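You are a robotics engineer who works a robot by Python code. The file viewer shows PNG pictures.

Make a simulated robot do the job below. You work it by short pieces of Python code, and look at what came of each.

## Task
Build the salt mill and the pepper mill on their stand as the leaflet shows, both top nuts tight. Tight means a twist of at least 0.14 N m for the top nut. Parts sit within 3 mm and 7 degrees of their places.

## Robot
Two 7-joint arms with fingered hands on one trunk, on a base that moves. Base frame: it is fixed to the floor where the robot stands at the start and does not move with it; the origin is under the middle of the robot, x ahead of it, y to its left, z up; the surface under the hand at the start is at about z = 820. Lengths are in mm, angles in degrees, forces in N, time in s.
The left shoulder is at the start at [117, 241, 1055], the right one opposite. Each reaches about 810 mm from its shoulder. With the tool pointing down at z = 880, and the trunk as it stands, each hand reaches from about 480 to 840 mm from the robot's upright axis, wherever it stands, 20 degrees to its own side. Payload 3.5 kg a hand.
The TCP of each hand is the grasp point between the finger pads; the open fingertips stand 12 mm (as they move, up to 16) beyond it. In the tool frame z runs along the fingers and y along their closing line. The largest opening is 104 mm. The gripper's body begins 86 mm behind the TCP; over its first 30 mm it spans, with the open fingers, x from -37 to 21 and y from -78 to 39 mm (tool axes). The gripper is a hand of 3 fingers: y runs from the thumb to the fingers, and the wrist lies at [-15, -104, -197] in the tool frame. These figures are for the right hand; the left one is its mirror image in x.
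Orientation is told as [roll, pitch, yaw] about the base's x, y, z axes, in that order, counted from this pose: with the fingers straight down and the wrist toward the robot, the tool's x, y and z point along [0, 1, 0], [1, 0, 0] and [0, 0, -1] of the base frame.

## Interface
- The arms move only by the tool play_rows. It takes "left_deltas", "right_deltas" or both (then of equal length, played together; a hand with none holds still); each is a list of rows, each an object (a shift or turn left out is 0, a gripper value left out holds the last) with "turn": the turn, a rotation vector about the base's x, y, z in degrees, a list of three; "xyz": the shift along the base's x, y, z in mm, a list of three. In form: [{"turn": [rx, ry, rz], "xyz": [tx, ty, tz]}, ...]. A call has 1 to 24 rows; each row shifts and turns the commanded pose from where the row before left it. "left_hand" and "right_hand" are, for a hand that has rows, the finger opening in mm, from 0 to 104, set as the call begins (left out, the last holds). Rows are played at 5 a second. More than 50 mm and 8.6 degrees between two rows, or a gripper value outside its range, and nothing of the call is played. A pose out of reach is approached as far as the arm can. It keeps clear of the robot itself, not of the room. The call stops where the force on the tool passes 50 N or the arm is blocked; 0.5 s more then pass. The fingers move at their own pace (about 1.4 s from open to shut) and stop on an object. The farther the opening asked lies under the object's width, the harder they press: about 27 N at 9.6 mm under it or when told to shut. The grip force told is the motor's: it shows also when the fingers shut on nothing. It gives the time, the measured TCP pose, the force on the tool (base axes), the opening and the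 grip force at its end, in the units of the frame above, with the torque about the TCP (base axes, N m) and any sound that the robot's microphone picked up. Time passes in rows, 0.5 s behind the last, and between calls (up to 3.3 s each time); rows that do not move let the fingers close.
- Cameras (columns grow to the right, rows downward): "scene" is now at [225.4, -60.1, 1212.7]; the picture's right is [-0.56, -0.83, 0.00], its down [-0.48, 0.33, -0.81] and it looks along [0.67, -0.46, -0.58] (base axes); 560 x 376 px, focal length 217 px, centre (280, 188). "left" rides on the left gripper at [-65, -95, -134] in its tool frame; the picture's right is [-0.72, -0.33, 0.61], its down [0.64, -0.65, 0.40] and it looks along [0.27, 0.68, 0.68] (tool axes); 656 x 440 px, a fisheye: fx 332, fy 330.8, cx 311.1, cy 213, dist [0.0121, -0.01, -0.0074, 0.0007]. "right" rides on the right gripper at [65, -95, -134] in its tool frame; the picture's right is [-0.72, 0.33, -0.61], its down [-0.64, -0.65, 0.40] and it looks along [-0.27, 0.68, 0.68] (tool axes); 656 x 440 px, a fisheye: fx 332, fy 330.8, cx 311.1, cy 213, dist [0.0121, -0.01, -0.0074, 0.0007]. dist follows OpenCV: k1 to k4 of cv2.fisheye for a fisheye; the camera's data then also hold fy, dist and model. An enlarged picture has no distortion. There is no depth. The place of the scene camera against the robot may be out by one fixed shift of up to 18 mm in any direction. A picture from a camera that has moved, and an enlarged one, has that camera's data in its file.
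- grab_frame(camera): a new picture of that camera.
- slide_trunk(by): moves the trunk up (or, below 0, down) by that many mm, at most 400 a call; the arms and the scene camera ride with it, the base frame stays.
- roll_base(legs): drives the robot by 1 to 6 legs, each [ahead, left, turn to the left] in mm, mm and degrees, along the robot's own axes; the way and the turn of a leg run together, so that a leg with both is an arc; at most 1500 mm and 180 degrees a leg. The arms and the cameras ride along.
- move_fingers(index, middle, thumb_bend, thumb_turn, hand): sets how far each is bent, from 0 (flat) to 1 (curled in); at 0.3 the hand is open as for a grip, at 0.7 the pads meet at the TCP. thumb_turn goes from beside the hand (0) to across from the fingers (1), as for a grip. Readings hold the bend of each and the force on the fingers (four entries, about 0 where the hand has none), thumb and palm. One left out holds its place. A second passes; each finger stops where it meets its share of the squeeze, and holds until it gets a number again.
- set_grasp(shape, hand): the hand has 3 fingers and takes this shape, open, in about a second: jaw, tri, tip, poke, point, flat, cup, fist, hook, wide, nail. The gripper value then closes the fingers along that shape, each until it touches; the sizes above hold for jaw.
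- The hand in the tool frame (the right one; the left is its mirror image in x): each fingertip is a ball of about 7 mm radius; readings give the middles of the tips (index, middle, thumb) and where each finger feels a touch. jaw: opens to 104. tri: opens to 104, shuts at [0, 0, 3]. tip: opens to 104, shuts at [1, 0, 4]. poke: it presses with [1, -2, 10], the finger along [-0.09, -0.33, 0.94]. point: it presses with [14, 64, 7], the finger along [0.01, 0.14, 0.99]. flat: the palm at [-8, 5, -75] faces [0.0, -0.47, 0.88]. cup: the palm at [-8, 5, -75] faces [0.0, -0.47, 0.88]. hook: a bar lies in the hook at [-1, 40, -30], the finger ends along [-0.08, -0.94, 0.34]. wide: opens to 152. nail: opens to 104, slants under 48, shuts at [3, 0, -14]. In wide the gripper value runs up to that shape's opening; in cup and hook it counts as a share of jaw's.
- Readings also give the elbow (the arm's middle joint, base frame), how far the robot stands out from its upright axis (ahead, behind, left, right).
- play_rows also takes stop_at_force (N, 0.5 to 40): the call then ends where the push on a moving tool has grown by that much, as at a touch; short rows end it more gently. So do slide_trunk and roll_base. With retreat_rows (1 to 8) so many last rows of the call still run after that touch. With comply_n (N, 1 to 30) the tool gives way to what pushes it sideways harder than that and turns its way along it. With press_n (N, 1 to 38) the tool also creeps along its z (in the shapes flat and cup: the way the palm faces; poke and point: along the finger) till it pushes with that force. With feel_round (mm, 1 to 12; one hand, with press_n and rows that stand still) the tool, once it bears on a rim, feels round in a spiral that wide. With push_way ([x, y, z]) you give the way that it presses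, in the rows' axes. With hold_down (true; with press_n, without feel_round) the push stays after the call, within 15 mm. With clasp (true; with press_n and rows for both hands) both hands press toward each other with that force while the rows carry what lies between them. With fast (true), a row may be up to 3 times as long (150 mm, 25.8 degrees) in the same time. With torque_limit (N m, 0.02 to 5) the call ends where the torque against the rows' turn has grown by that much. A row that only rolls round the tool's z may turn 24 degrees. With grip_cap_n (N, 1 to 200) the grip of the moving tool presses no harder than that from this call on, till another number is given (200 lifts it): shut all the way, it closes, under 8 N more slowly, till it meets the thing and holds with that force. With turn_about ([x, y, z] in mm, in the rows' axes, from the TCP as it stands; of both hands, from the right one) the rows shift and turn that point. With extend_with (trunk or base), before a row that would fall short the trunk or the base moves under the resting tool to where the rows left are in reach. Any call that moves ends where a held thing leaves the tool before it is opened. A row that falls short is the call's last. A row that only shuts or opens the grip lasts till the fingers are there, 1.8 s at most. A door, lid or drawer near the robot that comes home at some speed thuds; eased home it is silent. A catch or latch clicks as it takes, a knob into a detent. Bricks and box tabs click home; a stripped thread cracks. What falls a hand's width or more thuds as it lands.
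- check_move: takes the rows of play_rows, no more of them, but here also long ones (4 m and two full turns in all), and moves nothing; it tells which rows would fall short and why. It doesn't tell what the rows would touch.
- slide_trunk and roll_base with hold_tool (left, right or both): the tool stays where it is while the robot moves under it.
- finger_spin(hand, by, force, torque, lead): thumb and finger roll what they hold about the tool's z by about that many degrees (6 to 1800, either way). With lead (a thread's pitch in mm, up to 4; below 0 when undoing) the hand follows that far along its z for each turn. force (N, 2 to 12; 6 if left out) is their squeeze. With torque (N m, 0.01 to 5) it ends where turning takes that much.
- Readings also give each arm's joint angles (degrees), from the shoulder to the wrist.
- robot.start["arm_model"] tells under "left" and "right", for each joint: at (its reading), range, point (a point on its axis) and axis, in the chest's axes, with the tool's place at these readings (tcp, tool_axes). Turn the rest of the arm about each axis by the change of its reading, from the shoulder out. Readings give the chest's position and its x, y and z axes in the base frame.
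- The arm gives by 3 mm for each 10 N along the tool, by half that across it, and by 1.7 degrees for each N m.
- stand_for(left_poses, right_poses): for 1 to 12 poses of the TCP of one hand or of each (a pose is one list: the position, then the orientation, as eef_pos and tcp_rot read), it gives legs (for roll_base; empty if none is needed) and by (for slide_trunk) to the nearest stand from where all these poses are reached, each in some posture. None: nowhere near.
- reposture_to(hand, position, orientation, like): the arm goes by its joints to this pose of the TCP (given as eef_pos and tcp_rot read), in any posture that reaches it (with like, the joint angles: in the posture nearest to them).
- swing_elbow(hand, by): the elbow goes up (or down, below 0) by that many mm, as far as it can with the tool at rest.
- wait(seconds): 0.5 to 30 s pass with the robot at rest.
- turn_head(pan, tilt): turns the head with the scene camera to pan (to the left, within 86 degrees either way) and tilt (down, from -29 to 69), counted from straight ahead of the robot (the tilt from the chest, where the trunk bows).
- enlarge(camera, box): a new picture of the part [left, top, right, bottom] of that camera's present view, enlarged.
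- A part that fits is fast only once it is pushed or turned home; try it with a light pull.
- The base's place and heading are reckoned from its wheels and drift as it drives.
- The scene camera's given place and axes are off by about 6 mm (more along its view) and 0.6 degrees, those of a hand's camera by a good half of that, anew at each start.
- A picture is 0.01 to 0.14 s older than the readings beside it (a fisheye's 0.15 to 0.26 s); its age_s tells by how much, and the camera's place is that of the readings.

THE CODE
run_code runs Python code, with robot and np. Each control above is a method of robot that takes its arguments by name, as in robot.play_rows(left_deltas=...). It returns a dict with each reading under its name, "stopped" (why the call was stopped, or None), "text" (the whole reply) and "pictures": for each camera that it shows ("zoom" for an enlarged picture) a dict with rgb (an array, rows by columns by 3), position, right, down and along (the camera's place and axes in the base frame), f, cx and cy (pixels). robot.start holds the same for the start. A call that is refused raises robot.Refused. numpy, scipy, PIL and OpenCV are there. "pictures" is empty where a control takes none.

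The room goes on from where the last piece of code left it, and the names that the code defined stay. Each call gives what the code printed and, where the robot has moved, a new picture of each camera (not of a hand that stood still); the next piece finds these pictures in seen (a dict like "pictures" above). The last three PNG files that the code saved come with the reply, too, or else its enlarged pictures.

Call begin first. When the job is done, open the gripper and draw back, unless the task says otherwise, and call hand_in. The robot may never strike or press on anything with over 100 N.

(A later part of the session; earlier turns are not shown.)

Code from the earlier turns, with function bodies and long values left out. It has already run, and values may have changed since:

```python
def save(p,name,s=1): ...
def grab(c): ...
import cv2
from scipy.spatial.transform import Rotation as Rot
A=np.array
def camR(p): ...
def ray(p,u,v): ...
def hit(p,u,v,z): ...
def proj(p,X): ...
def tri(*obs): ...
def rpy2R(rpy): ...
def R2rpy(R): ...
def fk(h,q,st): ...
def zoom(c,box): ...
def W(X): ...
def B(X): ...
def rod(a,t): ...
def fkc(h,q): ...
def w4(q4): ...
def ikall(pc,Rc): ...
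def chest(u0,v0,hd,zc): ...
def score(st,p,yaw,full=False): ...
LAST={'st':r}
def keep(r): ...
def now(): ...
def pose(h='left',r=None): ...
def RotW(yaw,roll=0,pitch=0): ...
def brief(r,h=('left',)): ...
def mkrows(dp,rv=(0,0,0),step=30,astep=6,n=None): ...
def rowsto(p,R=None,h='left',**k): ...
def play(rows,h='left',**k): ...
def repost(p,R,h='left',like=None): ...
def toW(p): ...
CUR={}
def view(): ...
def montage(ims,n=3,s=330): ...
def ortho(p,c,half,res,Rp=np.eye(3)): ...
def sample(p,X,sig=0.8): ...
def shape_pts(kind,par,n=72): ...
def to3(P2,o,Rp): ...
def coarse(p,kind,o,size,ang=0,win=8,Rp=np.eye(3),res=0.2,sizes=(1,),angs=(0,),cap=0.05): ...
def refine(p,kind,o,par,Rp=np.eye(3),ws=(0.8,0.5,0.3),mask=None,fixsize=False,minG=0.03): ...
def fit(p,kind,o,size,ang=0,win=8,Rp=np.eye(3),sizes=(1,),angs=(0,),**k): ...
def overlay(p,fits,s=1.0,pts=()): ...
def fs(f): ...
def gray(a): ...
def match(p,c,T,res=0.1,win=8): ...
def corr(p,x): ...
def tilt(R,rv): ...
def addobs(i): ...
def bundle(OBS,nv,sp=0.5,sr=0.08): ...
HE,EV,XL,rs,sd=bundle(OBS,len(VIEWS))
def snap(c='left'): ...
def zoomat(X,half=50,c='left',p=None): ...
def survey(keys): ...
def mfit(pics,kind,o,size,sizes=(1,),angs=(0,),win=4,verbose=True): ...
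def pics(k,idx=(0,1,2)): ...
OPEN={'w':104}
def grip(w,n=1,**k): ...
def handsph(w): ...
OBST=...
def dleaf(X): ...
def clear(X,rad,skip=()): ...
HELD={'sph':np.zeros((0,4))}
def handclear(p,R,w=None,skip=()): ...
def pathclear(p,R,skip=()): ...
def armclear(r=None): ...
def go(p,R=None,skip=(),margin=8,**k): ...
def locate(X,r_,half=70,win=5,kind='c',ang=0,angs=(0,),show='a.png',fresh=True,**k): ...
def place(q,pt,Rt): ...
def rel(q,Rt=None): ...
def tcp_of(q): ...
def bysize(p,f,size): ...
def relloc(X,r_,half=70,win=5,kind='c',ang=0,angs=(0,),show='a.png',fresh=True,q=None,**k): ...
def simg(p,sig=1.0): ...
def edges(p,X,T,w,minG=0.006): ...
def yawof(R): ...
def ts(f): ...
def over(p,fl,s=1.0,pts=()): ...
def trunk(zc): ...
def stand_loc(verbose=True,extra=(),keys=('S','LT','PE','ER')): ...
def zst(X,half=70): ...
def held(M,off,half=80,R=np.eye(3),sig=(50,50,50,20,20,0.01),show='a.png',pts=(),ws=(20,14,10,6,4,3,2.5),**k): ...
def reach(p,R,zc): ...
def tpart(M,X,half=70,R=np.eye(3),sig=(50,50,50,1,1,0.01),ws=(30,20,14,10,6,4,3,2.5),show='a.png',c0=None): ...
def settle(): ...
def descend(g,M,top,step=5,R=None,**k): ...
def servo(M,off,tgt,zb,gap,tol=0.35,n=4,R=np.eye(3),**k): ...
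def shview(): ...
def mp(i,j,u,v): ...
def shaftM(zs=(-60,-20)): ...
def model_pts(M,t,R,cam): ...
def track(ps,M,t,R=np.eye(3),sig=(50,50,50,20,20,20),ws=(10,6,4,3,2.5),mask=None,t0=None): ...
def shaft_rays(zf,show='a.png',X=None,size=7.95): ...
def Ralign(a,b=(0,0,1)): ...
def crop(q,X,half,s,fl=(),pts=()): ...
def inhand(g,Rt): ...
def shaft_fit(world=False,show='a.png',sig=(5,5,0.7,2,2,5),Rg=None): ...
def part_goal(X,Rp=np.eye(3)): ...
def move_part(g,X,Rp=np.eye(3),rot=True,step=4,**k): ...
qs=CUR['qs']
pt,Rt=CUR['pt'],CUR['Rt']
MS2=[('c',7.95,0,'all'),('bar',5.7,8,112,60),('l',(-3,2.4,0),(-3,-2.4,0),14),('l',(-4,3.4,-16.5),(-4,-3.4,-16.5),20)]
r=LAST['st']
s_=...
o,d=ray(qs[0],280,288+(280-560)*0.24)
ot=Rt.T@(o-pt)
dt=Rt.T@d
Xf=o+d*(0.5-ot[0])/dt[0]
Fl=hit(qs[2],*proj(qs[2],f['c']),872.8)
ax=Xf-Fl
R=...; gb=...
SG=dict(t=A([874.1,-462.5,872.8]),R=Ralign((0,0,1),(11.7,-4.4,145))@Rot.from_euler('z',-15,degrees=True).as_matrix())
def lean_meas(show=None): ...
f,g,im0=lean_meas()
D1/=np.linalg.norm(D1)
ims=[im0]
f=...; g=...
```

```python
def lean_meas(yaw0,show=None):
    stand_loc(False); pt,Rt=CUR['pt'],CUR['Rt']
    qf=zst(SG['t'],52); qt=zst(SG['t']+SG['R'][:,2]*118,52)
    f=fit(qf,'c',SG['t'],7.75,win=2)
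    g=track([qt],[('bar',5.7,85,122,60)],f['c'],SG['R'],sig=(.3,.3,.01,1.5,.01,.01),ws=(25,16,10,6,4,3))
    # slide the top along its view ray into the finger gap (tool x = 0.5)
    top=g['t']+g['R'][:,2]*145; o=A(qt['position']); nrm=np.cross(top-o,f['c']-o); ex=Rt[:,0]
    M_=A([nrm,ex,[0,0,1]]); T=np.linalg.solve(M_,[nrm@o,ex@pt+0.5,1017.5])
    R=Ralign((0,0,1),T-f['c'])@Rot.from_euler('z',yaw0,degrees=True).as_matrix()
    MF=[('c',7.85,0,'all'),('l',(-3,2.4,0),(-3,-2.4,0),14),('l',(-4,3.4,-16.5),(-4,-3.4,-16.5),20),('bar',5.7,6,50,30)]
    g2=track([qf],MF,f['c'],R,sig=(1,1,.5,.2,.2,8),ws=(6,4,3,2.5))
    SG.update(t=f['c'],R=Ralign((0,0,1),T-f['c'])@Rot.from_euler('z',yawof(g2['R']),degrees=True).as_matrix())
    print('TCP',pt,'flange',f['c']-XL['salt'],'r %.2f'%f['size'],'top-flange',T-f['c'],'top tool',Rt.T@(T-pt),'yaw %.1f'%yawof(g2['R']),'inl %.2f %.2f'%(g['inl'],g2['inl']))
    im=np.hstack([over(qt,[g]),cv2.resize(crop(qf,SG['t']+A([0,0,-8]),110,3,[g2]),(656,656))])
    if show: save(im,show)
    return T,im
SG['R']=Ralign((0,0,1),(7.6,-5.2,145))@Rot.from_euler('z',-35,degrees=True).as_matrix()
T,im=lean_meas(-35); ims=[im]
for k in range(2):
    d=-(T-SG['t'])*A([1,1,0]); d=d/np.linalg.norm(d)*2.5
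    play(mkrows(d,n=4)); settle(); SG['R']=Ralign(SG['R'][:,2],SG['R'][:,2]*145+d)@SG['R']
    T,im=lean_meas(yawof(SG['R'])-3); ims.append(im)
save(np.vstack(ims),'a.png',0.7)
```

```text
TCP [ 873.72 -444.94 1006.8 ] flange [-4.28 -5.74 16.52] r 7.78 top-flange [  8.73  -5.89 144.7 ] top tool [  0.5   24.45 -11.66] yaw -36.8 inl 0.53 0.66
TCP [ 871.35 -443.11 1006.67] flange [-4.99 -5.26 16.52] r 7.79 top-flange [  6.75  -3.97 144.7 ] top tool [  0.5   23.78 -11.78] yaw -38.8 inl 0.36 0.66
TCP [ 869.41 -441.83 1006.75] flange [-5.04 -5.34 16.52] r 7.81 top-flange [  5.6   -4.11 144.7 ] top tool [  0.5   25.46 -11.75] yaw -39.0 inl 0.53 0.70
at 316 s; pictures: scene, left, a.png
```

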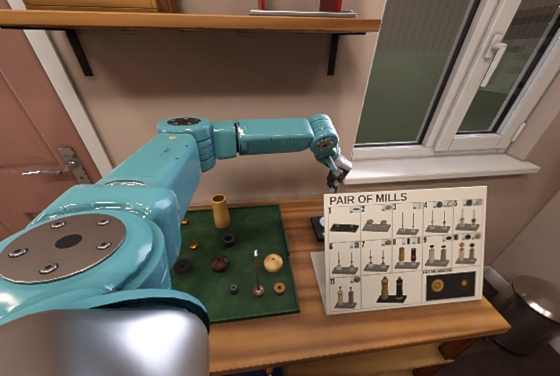

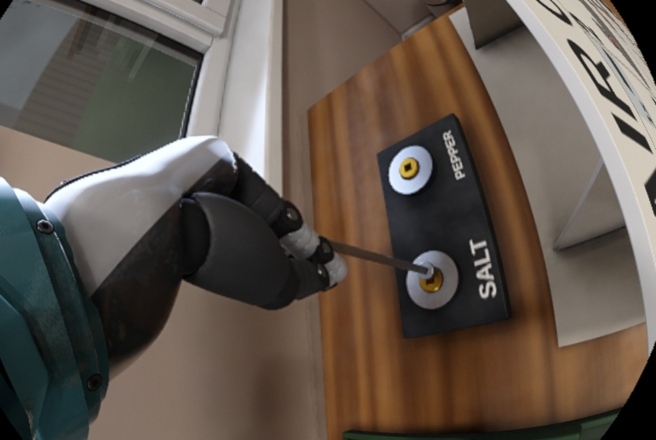

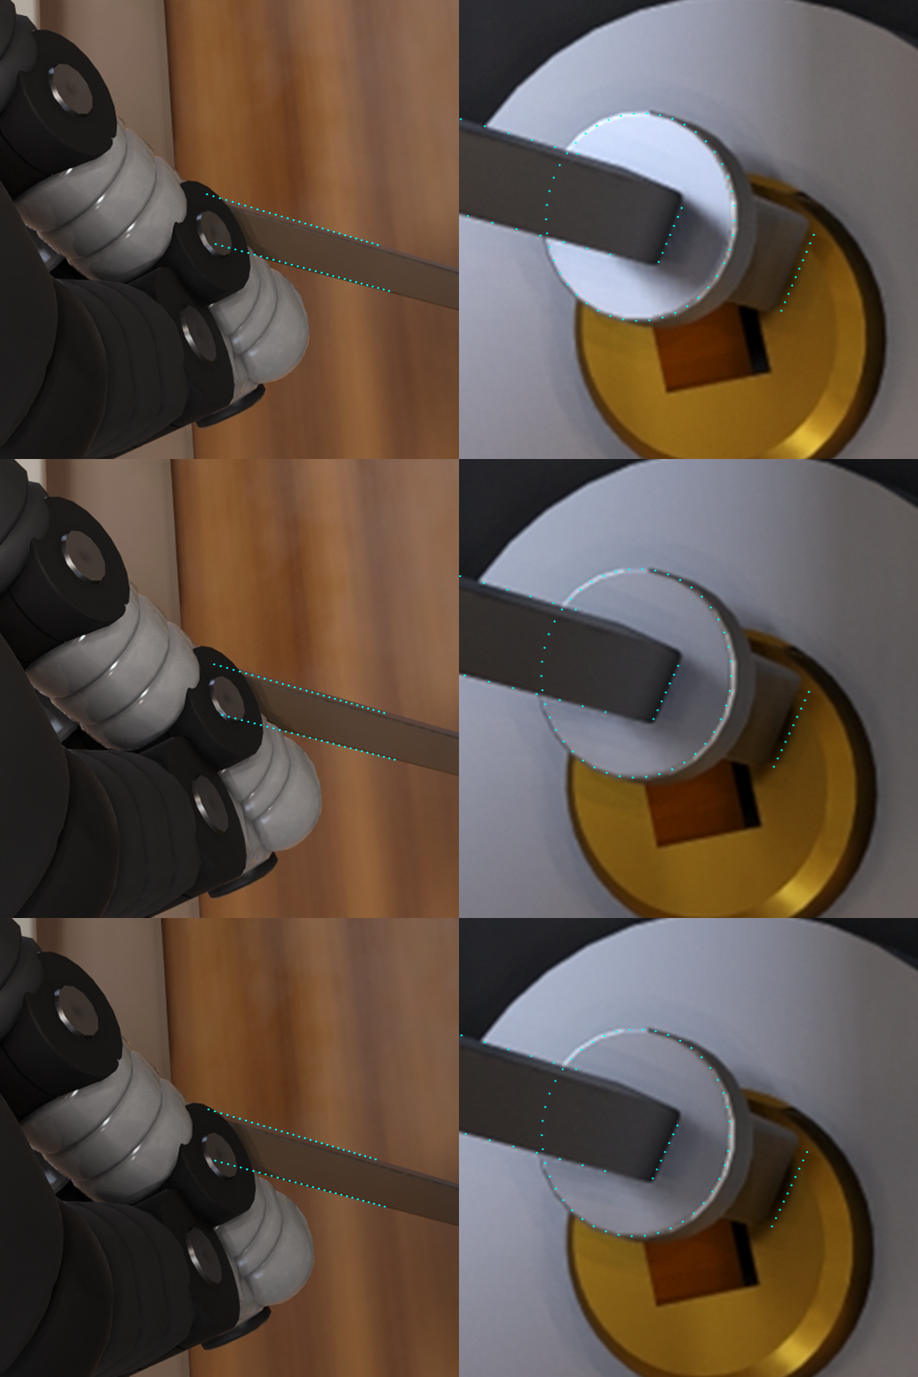

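```python
stand_loc(); pt,Rt=CUR['pt'],CUR['Rt']
qf=zst(SG['t'],52); qt=zst(SG['t']+A([0,0,118]),52); qm=zst(SG['t']+A([0,0,70]),52)
R=Rot.from_euler('z',-39,degrees=True).as_matrix()
MF=[('c',7.85,0,'all'),('l',(-3,2.4,0),(-3,-2.4,0),14),('l',(-4,3.4,-16.5),(-4,-3.4,-16.5),20),('bar',5.7,6,112,60)]
for sg in (0.05,3):
    g=track([qf,qm,qt],MF,SG['t'],R,sig=(1,1,.5,sg,sg,8),ws=(8,6,4,3,2.5)); print(ts(g),'tip in tool',Rt.T@(g['t']+154*g['R'][:,2]-pt))
    save(np.hstack([over(qt,[g]),cv2.resize(crop(qf,SG['t']+A([0,0,-8]),110,3,[g]),(656,656))]),'a.png' if sg<1 else 'b.png')
```

```text
loc ['S', 'LT', 'PE', 'ER'] dx [-0.13 -0.18  0.06  0.02 -0.01 -0.01] maxres 0.28 TCP [ 869.4  -441.82 1006.69] [ 11.7    1.89 -63.26]
t [ 874.07 -461.63  872.47] axis-lean(u,v) [-0.12 -0.24] yaw -30.8 inl 0.48 rms 0.35 sd [0.19 0.1  0.39 0.03 0.04 0.22] tip in tool [ -1.06  19.56 -21.09]
t [ 873.93 -461.51  872.84] axis-lean(u,v) [ 0.21 -0.45] yaw -31.0 inl 0.47 rms 0.29 sd [0.19 0.1  0.4  0.14 0.24 0.26] tip in tool [ -0.53  20.27 -21.38]
at 321 s; pictures: a.png, b.png
```

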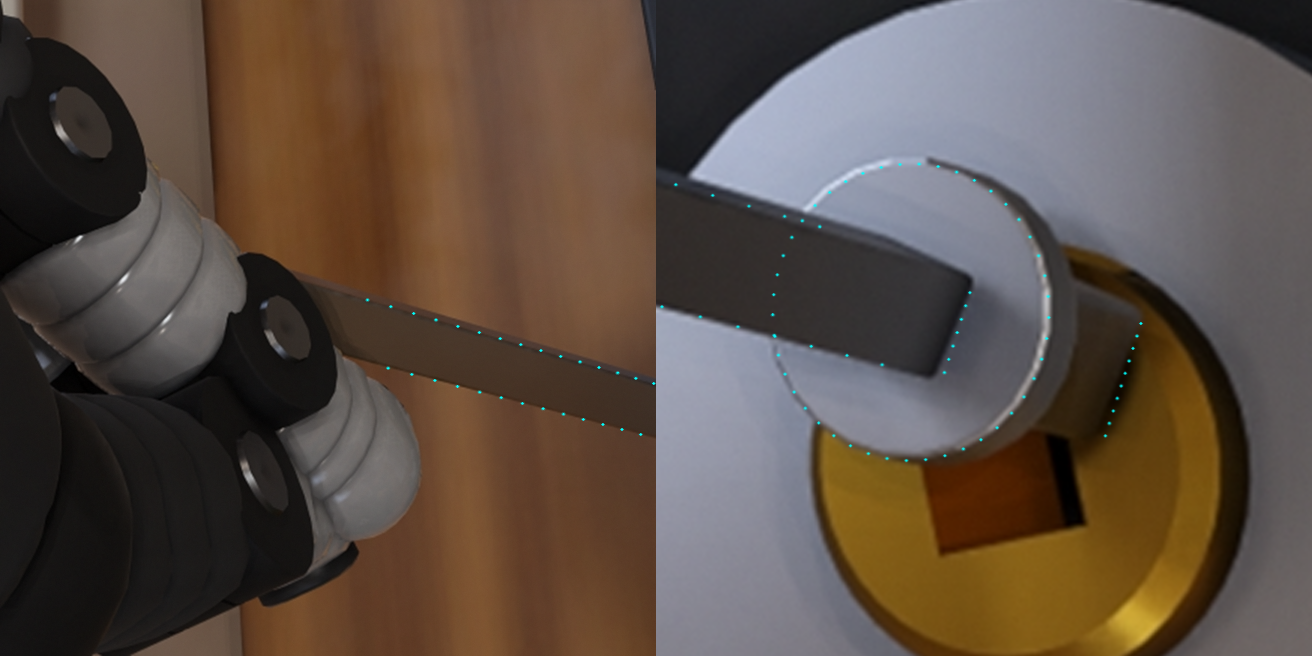

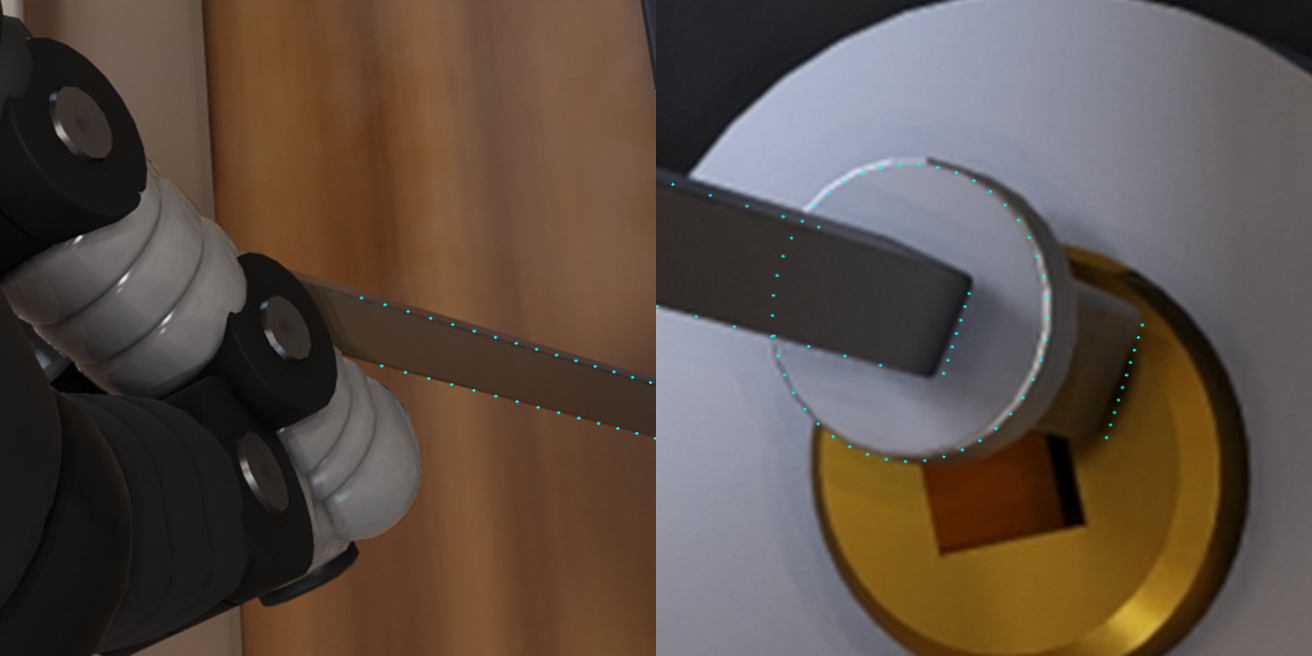

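```python
D2=A([-0.2,0.4,1.])
def standing_check():
    stand_loc(False); qf=zst(SG['t'],52); f=fit(qf,'c',SG['t'],7.8,win=2)
    qt=zst(SG['t']+A([0,0,125]),52)
    print('TCP',CUR['pt'],'flange',f['c']-XL['salt'],'inl %.2f'%f['inl'])
    return np.linalg.norm(f['c']-SG['t']),np.hstack([over(qt,[],pts=[SG['t']+A([0,0,z_]) for z_ in (100,120,140.5,153.7)]),qf['rgb']])
ims=[]
for dz,n in ((4,6),(6,8),(10,8),(20,8)):
    play(mkrows(D2*dz,n=n)); settle(); d,im=standing_check(); ims.append(im)
    if d>0.5: print('moved'); break
save(np.vstack(ims[-2:]),'a.png',0.8)
```

```text
TCP [ 868.07 -439.89 1010.9 ] flange [-5.18 -5.23 16.52] inl 0.72
TCP [ 867.24 -438.69 1017.12] flange [-5.06 -5.19 16.52] inl 0.73
TCP [ 864.34 -433.94 1026.9 ] flange [-4.99 -5.16 16.52] inl 0.78
TCP [ 860.75 -426.07 1047.62] flange [-4.92 -5.18 16.52] inl 0.77
at 345 s; pictures: scene, left, a.png
```

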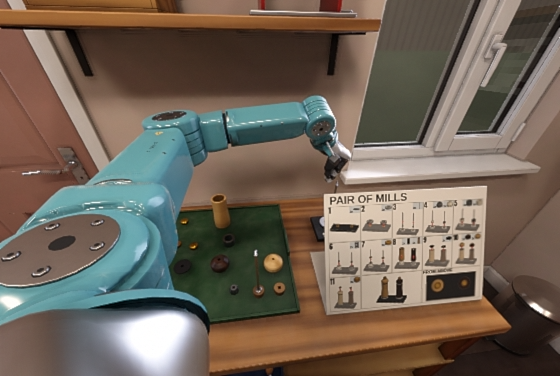

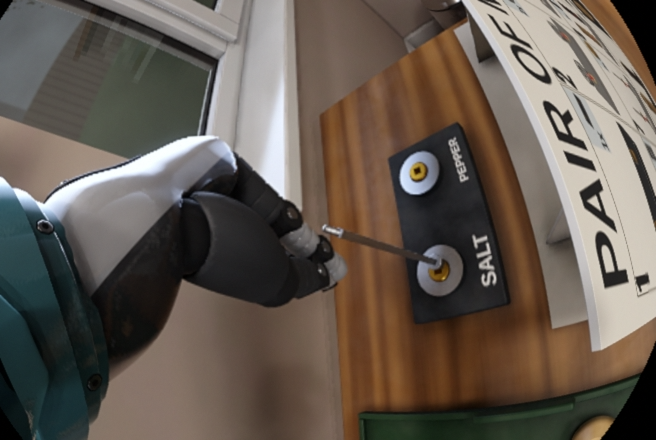

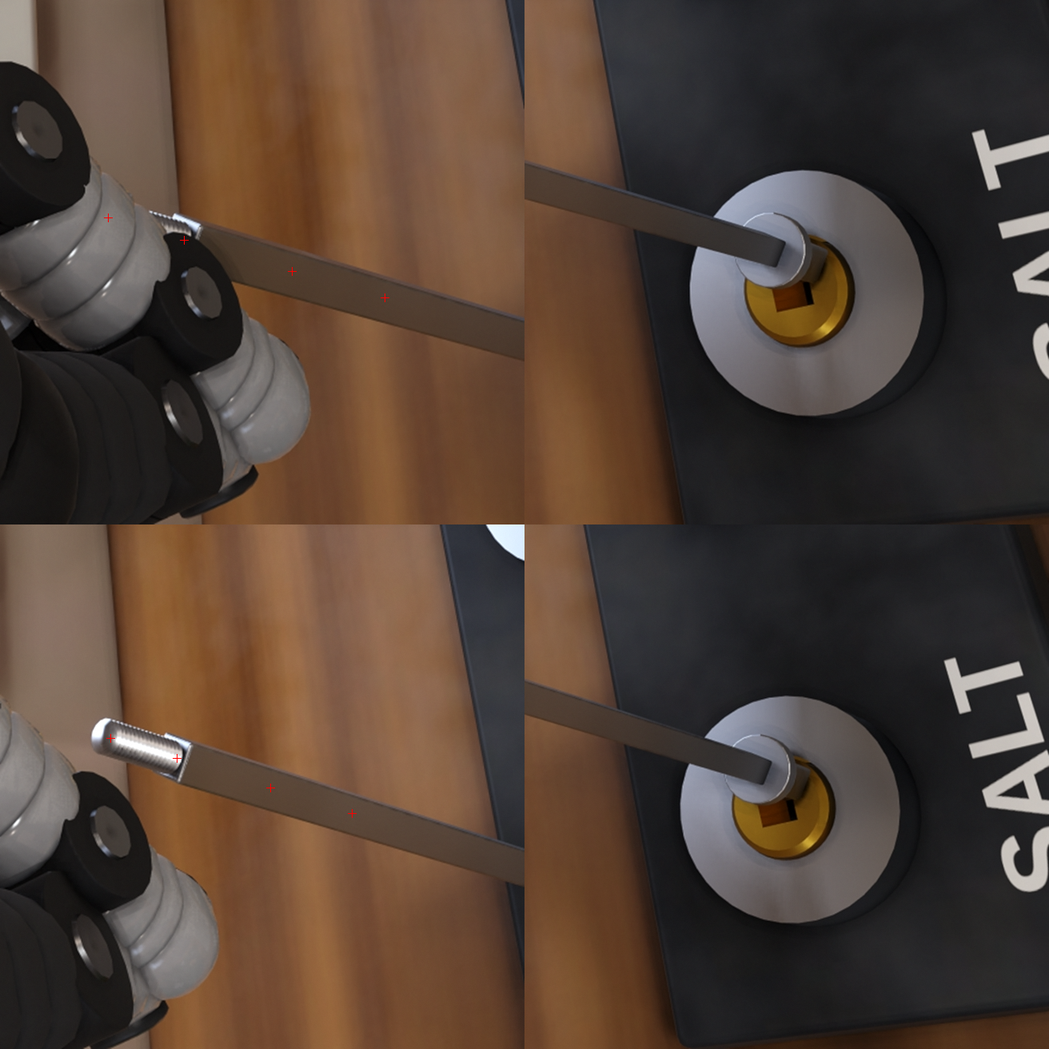

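```python
HELD['sph']=np.zeros((0,4)); OBST['stS']=(873.8,-461.5,5,1030)
r=play(mkrows((0,30,20),step=10)); r=go((860,-280,1070),RotW(-85),step=20)
r=keep(robot.set_grasp(shape='tip',hand='left')); r=grip(24,7); r=trunk(1370)
r=go((720,-200,1060),RotW(-90)); r=go((658,-204.3,1035),RotW(-90),step=15); brief(r); settle()
f,q,q2=shaft_rays(848-pose()[0][2],'a.png')
top=fit(rel(zoomat(A([658,-204.3,988.5]),45)),'s',f['c']+A([0,0,140.5]),5.8,win=3); print(fs(top))
```

```text
t 360.3 stopped None
left W [ 658.46 -202.71 1034.1 ] [ -0.2  -0.3 -90. ] F [-0.17  0.36  0.2 ] T [0.02, -0.01, -0.01] w 24.4 gf 0.0 elb [ 642.3  130.8 1393.7] q [71.5, 111.4, -109.1, 133.1, 69.5, -20.5, -3.0]
flange [  -1.12   -2.87 -186.1 ] size 7.86 ang 0.0 inl 0.84 bysize [  -0.43   -3.97 -189.64]
[ -1.23  -2.66 -45.6 ] size 5.79 ang 3.0 inl 0.73
at 361 s; pictures: scene, right, left, a.png
```

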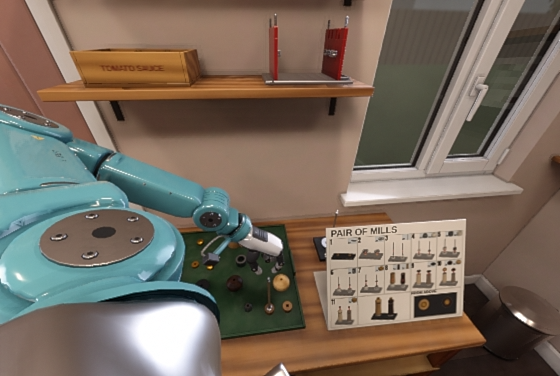

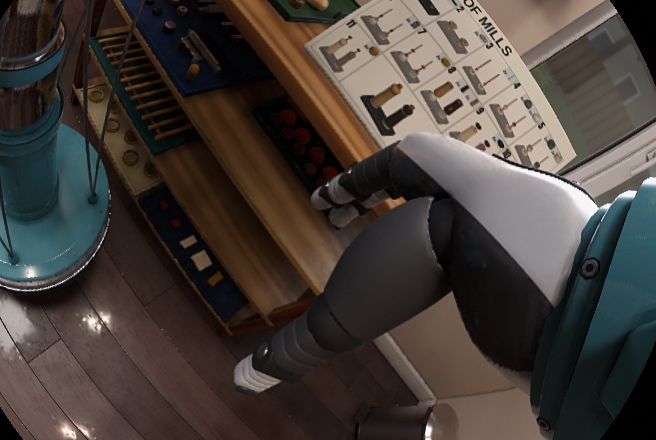

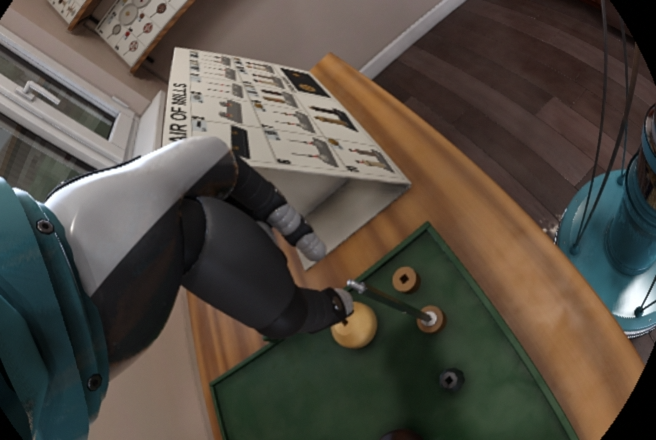

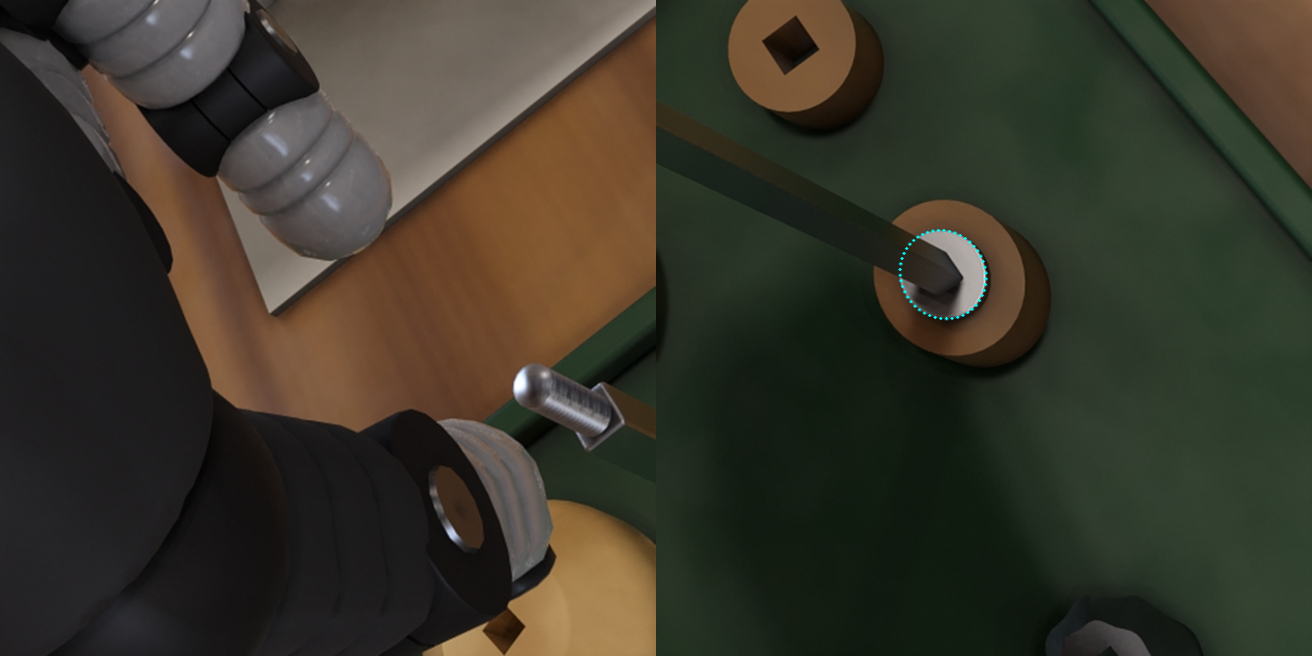

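```python
def vshaft(zf,X0=(0,0),yaw=0,show='a.png'):
    """standing shaft relative to the TCP from flange and shoulder"""
    p=snap(); pt,Rt=tcp_of(p); X=A([X0[0],X0[1],zf])
    q=rel(zoomat(pt+X,50)); f=fit(q,'c',X,7.9,win=5)
    q2=rel(zoomat(pt+f['c']+A([0,0,135]),55)); t=fit(q2,'s',f['c']+A([0,0,140.5]),5.8,yaw,win=2.5,fixsize=True)
    o=A(q['position']); d1=(f['c']-o)/(f['c']-o)[2]; d2=(t['c']-o)/(t['c']-o)[2]
    # flange height h: d1*h = d2*(h+140.5) laterally
    a=(d1-d2)[:2]; h=(a@(d2[:2]*140.5))/(a@a); Fl=o+d1*h; res=(d1*h-d2*(h+140.5))[:2]
    print('flange',Fl,'res',res,'inl %.2f %.2f'%(f['inl'],t['inl']),'guess',f['c'])
    if show:
        im=overlay(q2,[t])
        for tp in A(LAST['st']['left_fingertips'])[[0,2]]:
            C=Rt@tp; n=(C-o)/np.linalg.norm(C-o); e1=np.cross(n,[0,0,1]);e1/=np.linalg.norm(e1);e2=np.cross(n,e1)
            for a_ in np.arange(0,6.28,0.2):
                u,v=proj(q2,C+7*(np.cos(a_)*e1+np.sin(a_)*e2)); cv2.circle(im,(int(u),int(v)),1,(255,0,0),-1)
        save(np.hstack([im,overlay(q,[f])]),show)
    return Fl
r=play(mkrows((-1.2,-2.7,-15),step=5)+mkrows((0,0,-40.5),step=4),stop_at_force=3); r=settle(); brief(r); print(r['left_fingertips'])
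Fl=vshaft(-130.5)
```

```text
t 365.1 stopped None
left W [ 655.49 -203.44  978.9 ] [ -0.1   0.4 -90. ] F [ 1.33 -0.48 -0.2 ] T [0.02, 0.01, -0.01] w 24.4 gf 0.1 elb [ 664.59  106.66 1364.  ] q [78.9, 103.4, -125.5, 126.5, 47.4, -14.6, 15.2]
[[-0.8, 18.7, 5.0], [10.0, -4.3, -47.0], [0.1, -19.3, 3.1]]
flange [   0.47    0.73 -129.96] res [-0.04 -0.03] inl 0.84 0.56 guess [   0.6     0.54 -130.5 ]
at 365 s; pictures: scene, left, a.png
```

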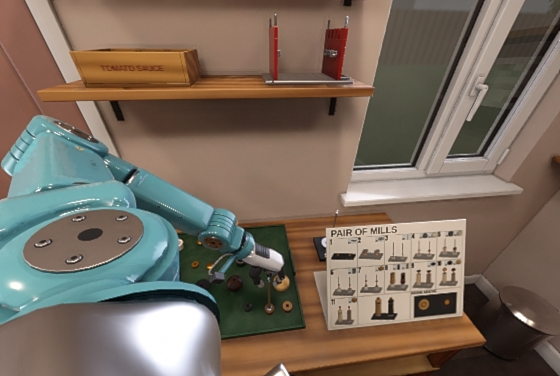

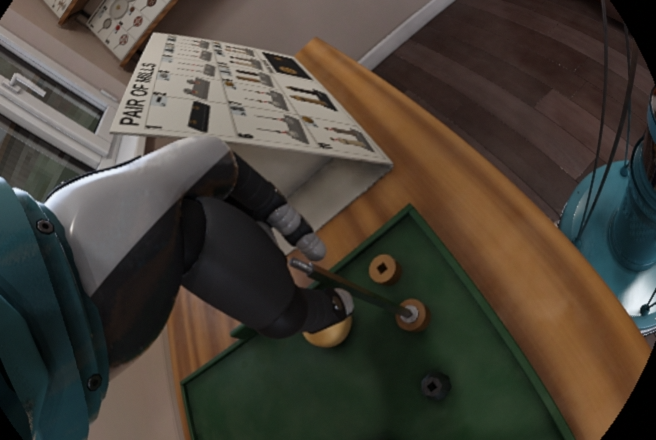

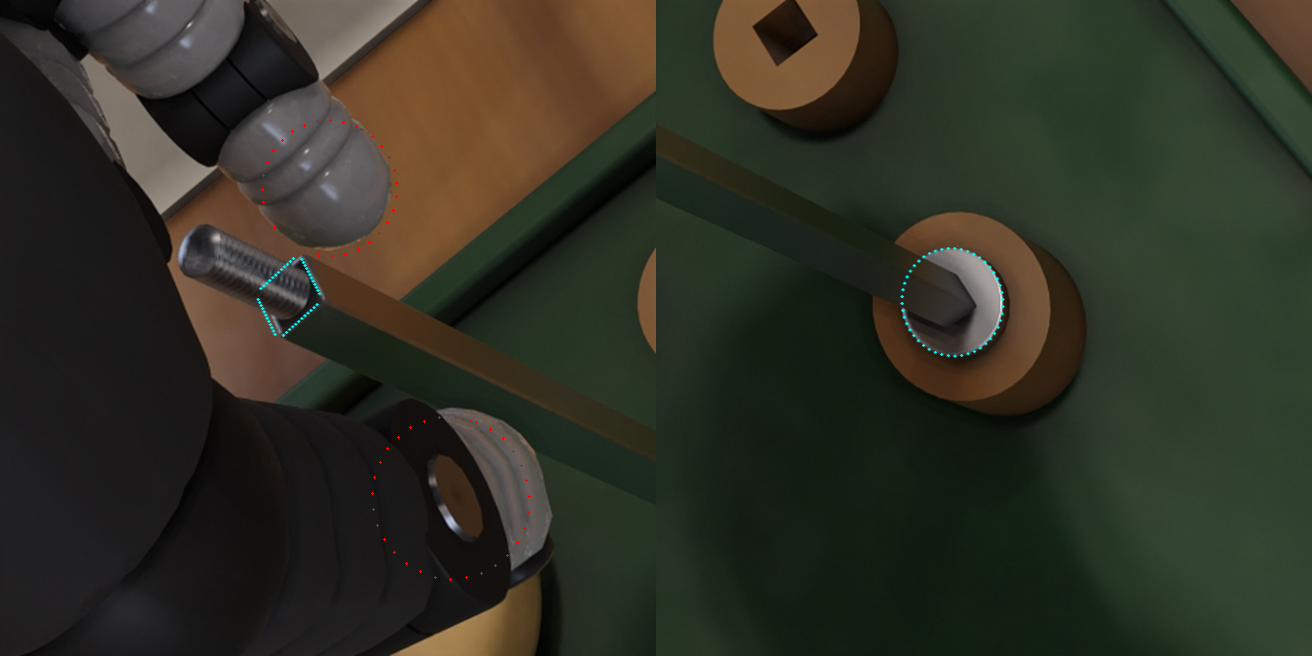

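```python
def fing(r=None):
    r=r or LAST['st']; print('w',r['left_grip_width'],'gf',r['left_gripper_force'],r['left_fingertips'],r['left_finger forces'],'F',W(r['left_force']))
r=grip(0,1,grip_cap_n=10); OPEN['w']=5; settle(); fing()
f,q,q2=shaft_rays(-130,'a.png')
r=play(mkrows((0,0,8),step=2),stop_at_force=4); settle(); fing()
f,q,q2=shaft_rays(-130,None)
keep(robot.wait(seconds=10)); fing()
f,q,q2=shaft_rays(-130,'b.png')
```

```text
w 1.8 gf 10.2 [[-1.3, 6.1, 3.9], [9.0, -3.5, -58.2], [-0.3, -9.8, 3.3]] [8.8, 0.0, 0.0, 0.0, 8.7, 0.0] F [-0.1  -0.49  1.  ]
flange [   0.33    0.92 -130.  ] size 7.88 ang 0.0 inl 0.85 bysize [   0.89    0.08 -132.3 ]
w 1.8 gf 10.1 [[-1.3, 6.1, 3.9], [9.0, -3.5, -58.2], [-0.3, -9.8, 3.3]] [8.8, 0.0, 0.1, 0.0, 8.7, 0.0] F [ 0.49 -0.1   0.8 ]
flange [  -0.09    0.78 -130.  ] size 7.89 ang 0.0 inl 0.81 bysize [   0.43   -0.02 -132.2 ]
w 2.1 gf 10.1 [[-1.3, 6.1, 3.9], [8.9, -1.8, -59.1], [-0.2, -8.9, 2.1]] [9.4, 0.1, 0.0, 0.0, 9.2, 0.1] F [-0.4  -0.08 -1.2 ]
flange [  -0.03    0.82 -130.  ] size 7.89 ang 0.0 inl 0.82 bysize [   0.47    0.07 -132.07]
at 379 s; pictures: scene, left, a.png, b.png
```

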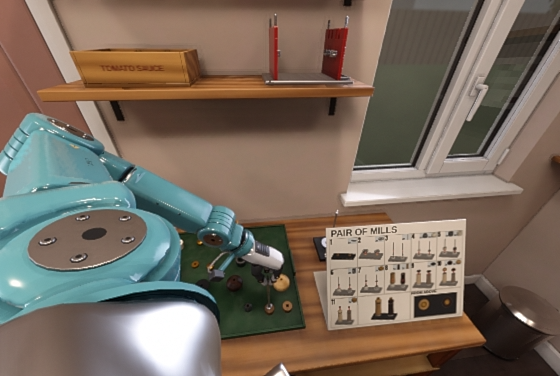

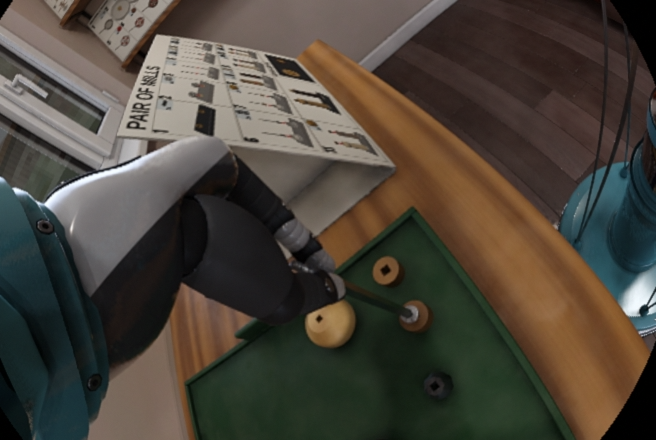

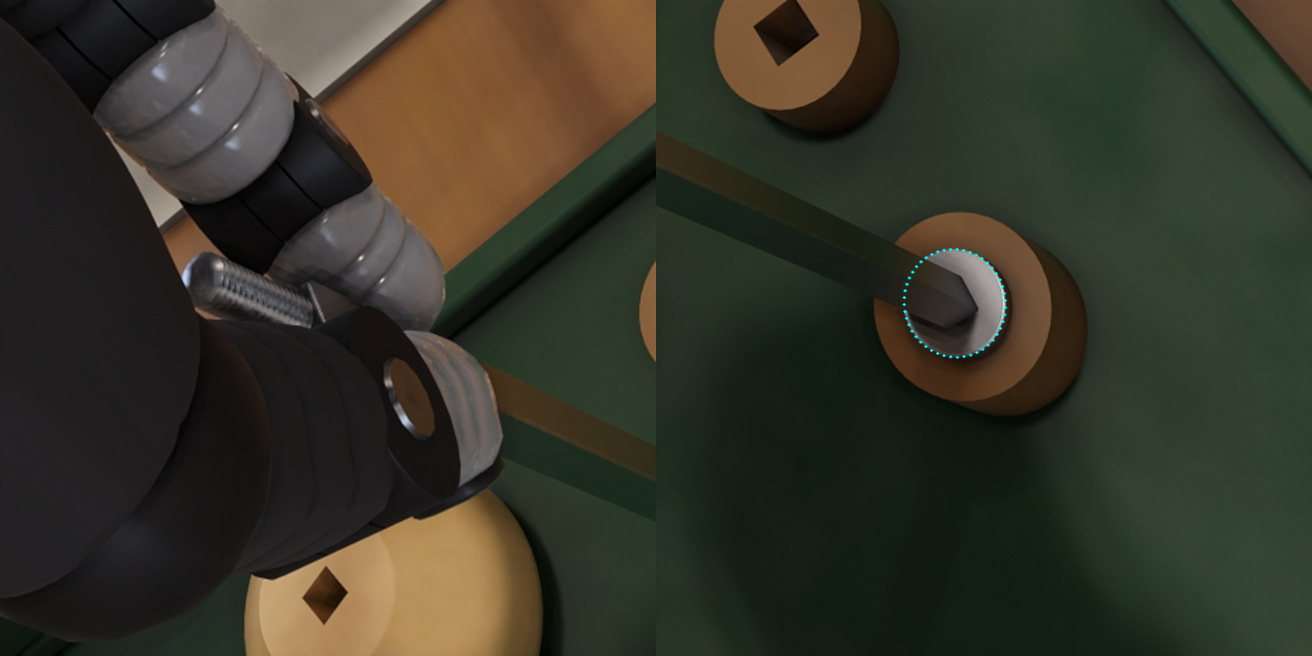

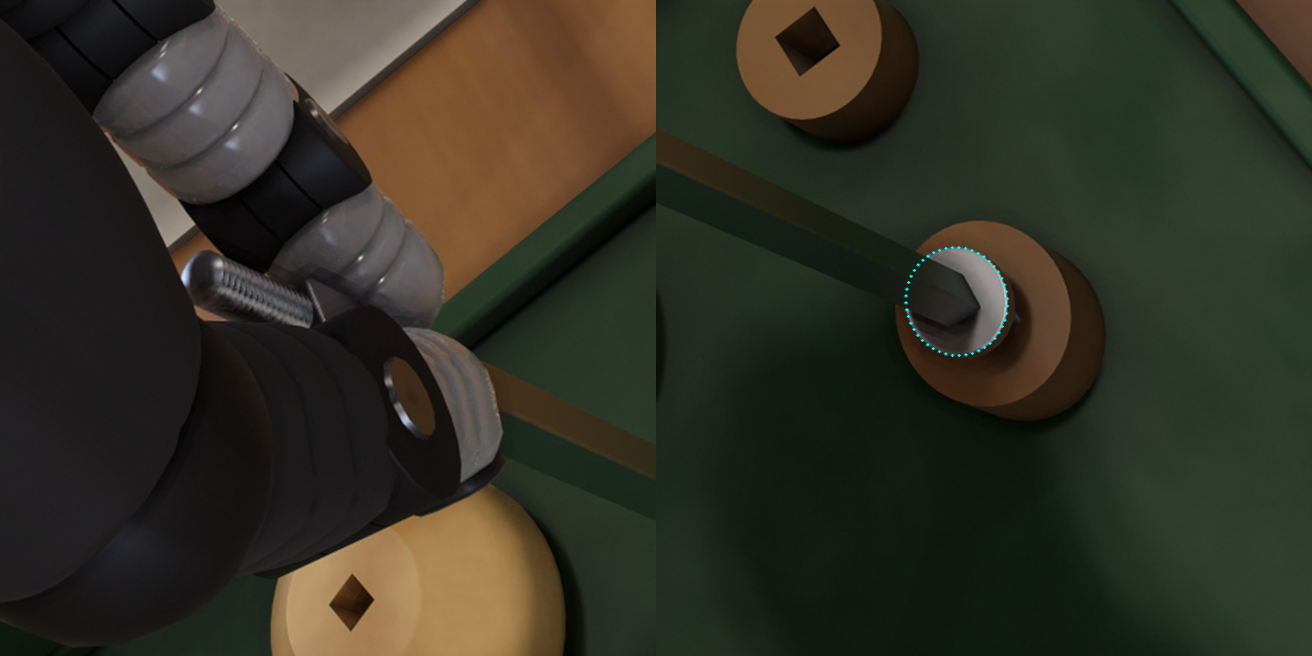

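```python
r=play(mkrows((0,0,-8),step=1.5),stop_at_force=3); brief(r)
r=grip(24,5); fing()
r=play(mkrows((0,0,60),step=8)); r=go((740,-210,1065),RotW(-85)); r=go((870,-300,1075),RotW(-60)); r=trunk(1250)
print(handclear((873.8,-461.5,1003),RotW(-39),24,skip=('stS',)),handclear((873.8,-461.5,1065),RotW(-39),24,skip=('stS',)))
r=go((874,-420,1075),RotW(-39),step=15); r=go((873.8,-461.5,1062),RotW(-39),step=8); brief(r); print(armclear())
settle(); stand_loc()
q=zst(A([873.8,-461.5,1013.3]),40); t=fit(q,'s',A([873.8,-461.5,1013.3]),5.8,-39,win=2.5,fixsize=True,angs=(-4,0,4)); print(fs(t))
qf=zst(SG['t'],52); f=fit(qf,'c',SG['t'],7.8,win=2); print(fs(f))
save(np.hstack([overlay(q,[t]),overlay(qf,[f])]),'a.png'); save(np.hstack([ortho(q,t['c'],8,0.04),ortho(qf,f['c'],10,0.05)]),'b.png')
```

```text
t 381.0 stopped None
left W [ 655.68 -204.56  978.7 ] [ -0.1   0.4 -90. ] F [-0.89  0.02  0.1 ] T [0.0, -0.01, 0.04] w 2.1 gf 9.6 elb [ 662.97  107.78 1364.5 ] q [78.5, 103.3, -125.2, 126.3, 47.3, -14.4, 15.3]
w 26.2 gf 0.0 [[-0.2, 18.9, 3.4], [9.7, -4.3, -46.4], [0.1, -20.3, 3.1]] [0.0, 0.0, 0.1, 0.1, 0.0, 0.0] F [-1.   -0.69 -0.4 ]
(np.float64(28.356755184609078), 'leaf') (np.float64(89.64388575246043), 'leaf')
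t 394.2 stopped None
left W [ 874.5  -461.57 1062.5 ] [  0.1   0.  -38.8] F [0.11 0.71 0.5 ] T [-0.01, 0.0, 0.01] w 26.2 gf 0.1 elb [ 737.45 -113.47 1234.3 ] q [88.4, 63.8, -77.7, 85.0, 60.0, -69.3, 47.2]
(np.float64(106.53249841988915), 'shelf')
loc ['S', 'LT', 'PE', 'ER'] dx [ 0.08 -0.86 -1.19  0.03  0.04 -0.04] maxres 0.19 TCP [ 875.47 -461.93 1063.74] [  0.05  -0.1  -38.79]
[ 874.77 -461.43 1013.3 ] size 5.80 ang -32.6 inl 0.45
[ 874.08 -461.6   872.8 ] size 8.06 ang 0.0 inl 0.72
at 395 s; pictures: scene, right, left, a.png, b.png
```

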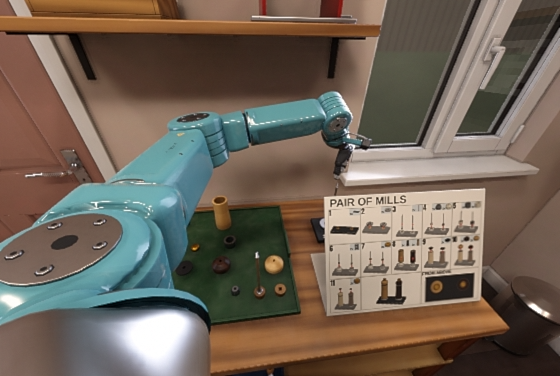

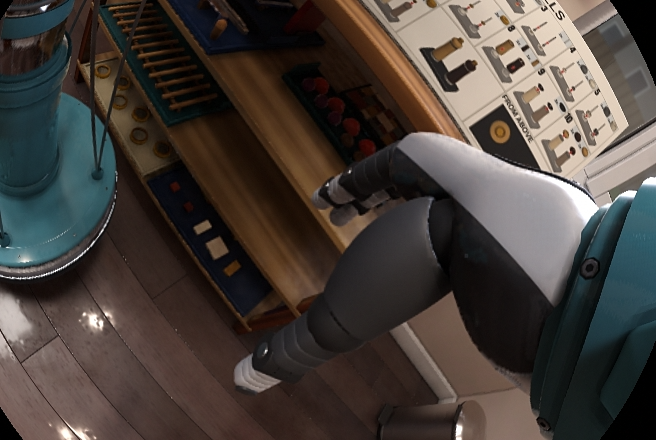

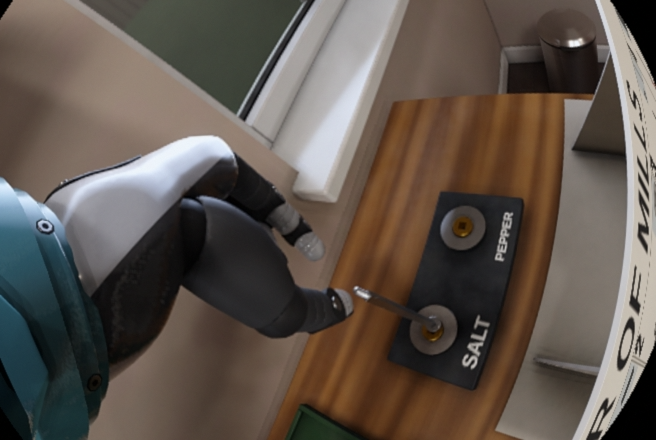

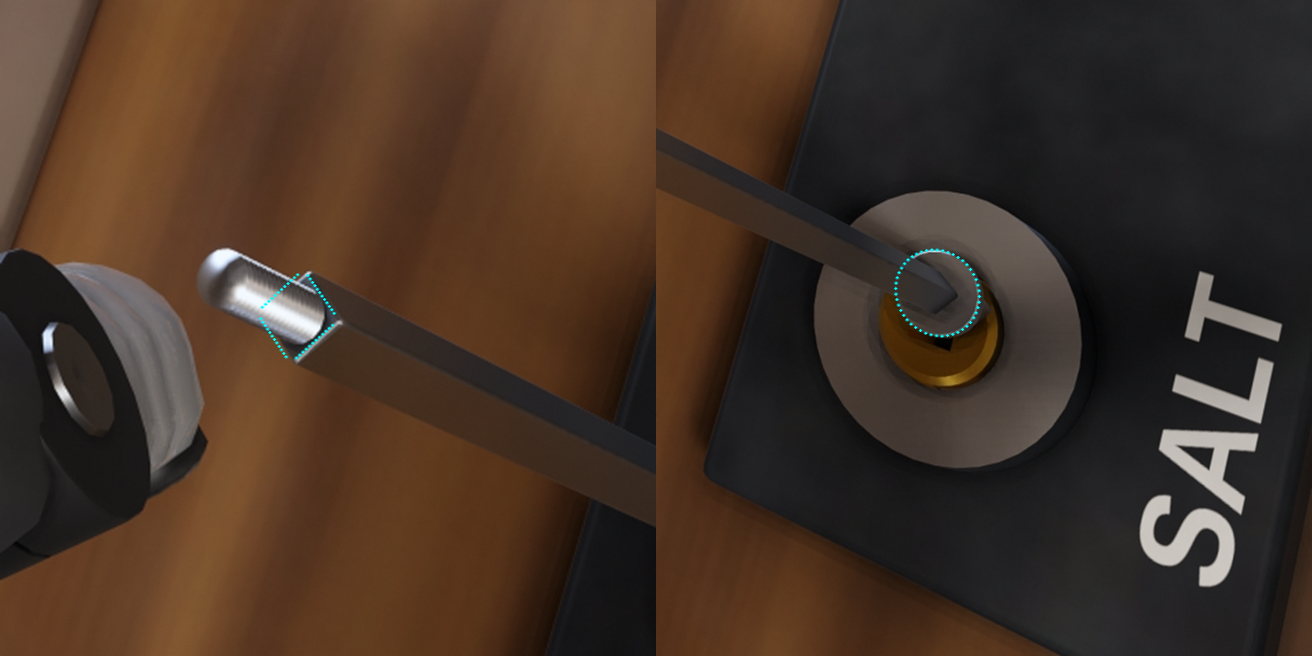

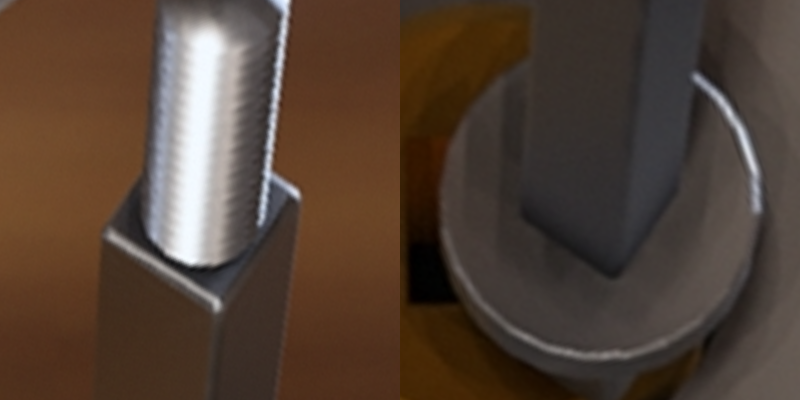

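```python
def move_tcp(p,R=None,step=4,**k):
    rv=np.zeros(3) if R is None else Rot.from_matrix(R@CUR['Rt'].T).as_rotvec(degrees=True)
    return play(mkrows(A(p,float)-CUR['pt'],rv,step=step,astep=2),**k)
def tcp_servo(p,R=None,tol=0.6,n=4,**k):
    for it in range(n):
        settle(); stand_loc(False); e=CUR['pt']-p; print('  tcp err',e,R2rpy(CUR['Rt']))
        if (np.hypot(*e[:2])<tol and abs(e[2])<1.2) or it==n-1: break
        move_tcp(p,R,**k)
    return e
Rg_=RotW(-34.5); Pg=A([874.2,-461.5,1003.3])-Rg_@A([-0.3,-1.5,0])
tcp_servo(Pg+A([0,0,45]),Rg_,tol=1,n=3)
move_tcp(Pg,Rg_,step=3); e=tcp_servo(Pg,None,tol=0.6); brief(LAST['st'])
Fl=vshaft(872.8-CUR['pt'][2],(A([874.2,-461.5])-CUR['pt'][:2]),-34.5); print('tool',CUR['Rt'].T@Fl)
```

```text
tcp err [-0.11  0.2  15.38] [  0.05  -0.09 -38.79]
  tcp err [ 0.24 -0.4   0.29] [  0.09   0.04 -34.87]
  tcp err [-0.59 -0.13  0.19] [  0.08  -0.02 -34.38]
  tcp err [ 0.59 -0.37  0.06] [  0.04   0.03 -34.39]
  tcp err [ 0.63 -0.29  0.05] [  0.04   0.02 -34.38]
  tcp err [-0.13  1.04 -1.01] [  0.01   0.01 -34.37]
t 405.2 stopped None
left W [ 875.39 -461.81 1002.2 ] [  0.   -0.1 -34.4] F [-0.48  0.33  0.1 ] T [0.01, -0.01, 0.0] w 26.2 gf 0.0 elb [ 736.53 -116.   1218.8 ] q [83.3, 62.8, -82.0, 84.7, 54.4, -63.9, 56.9]
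flange [  -2.32   -0.32 -127.48] res [0.01 0.26] inl 0.75 0.59 guess [  -1.45   -0.34 -129.49]
tool [ -1.59  -1.71 127.48]
at 405 s; pictures: scene, left, a.png
```

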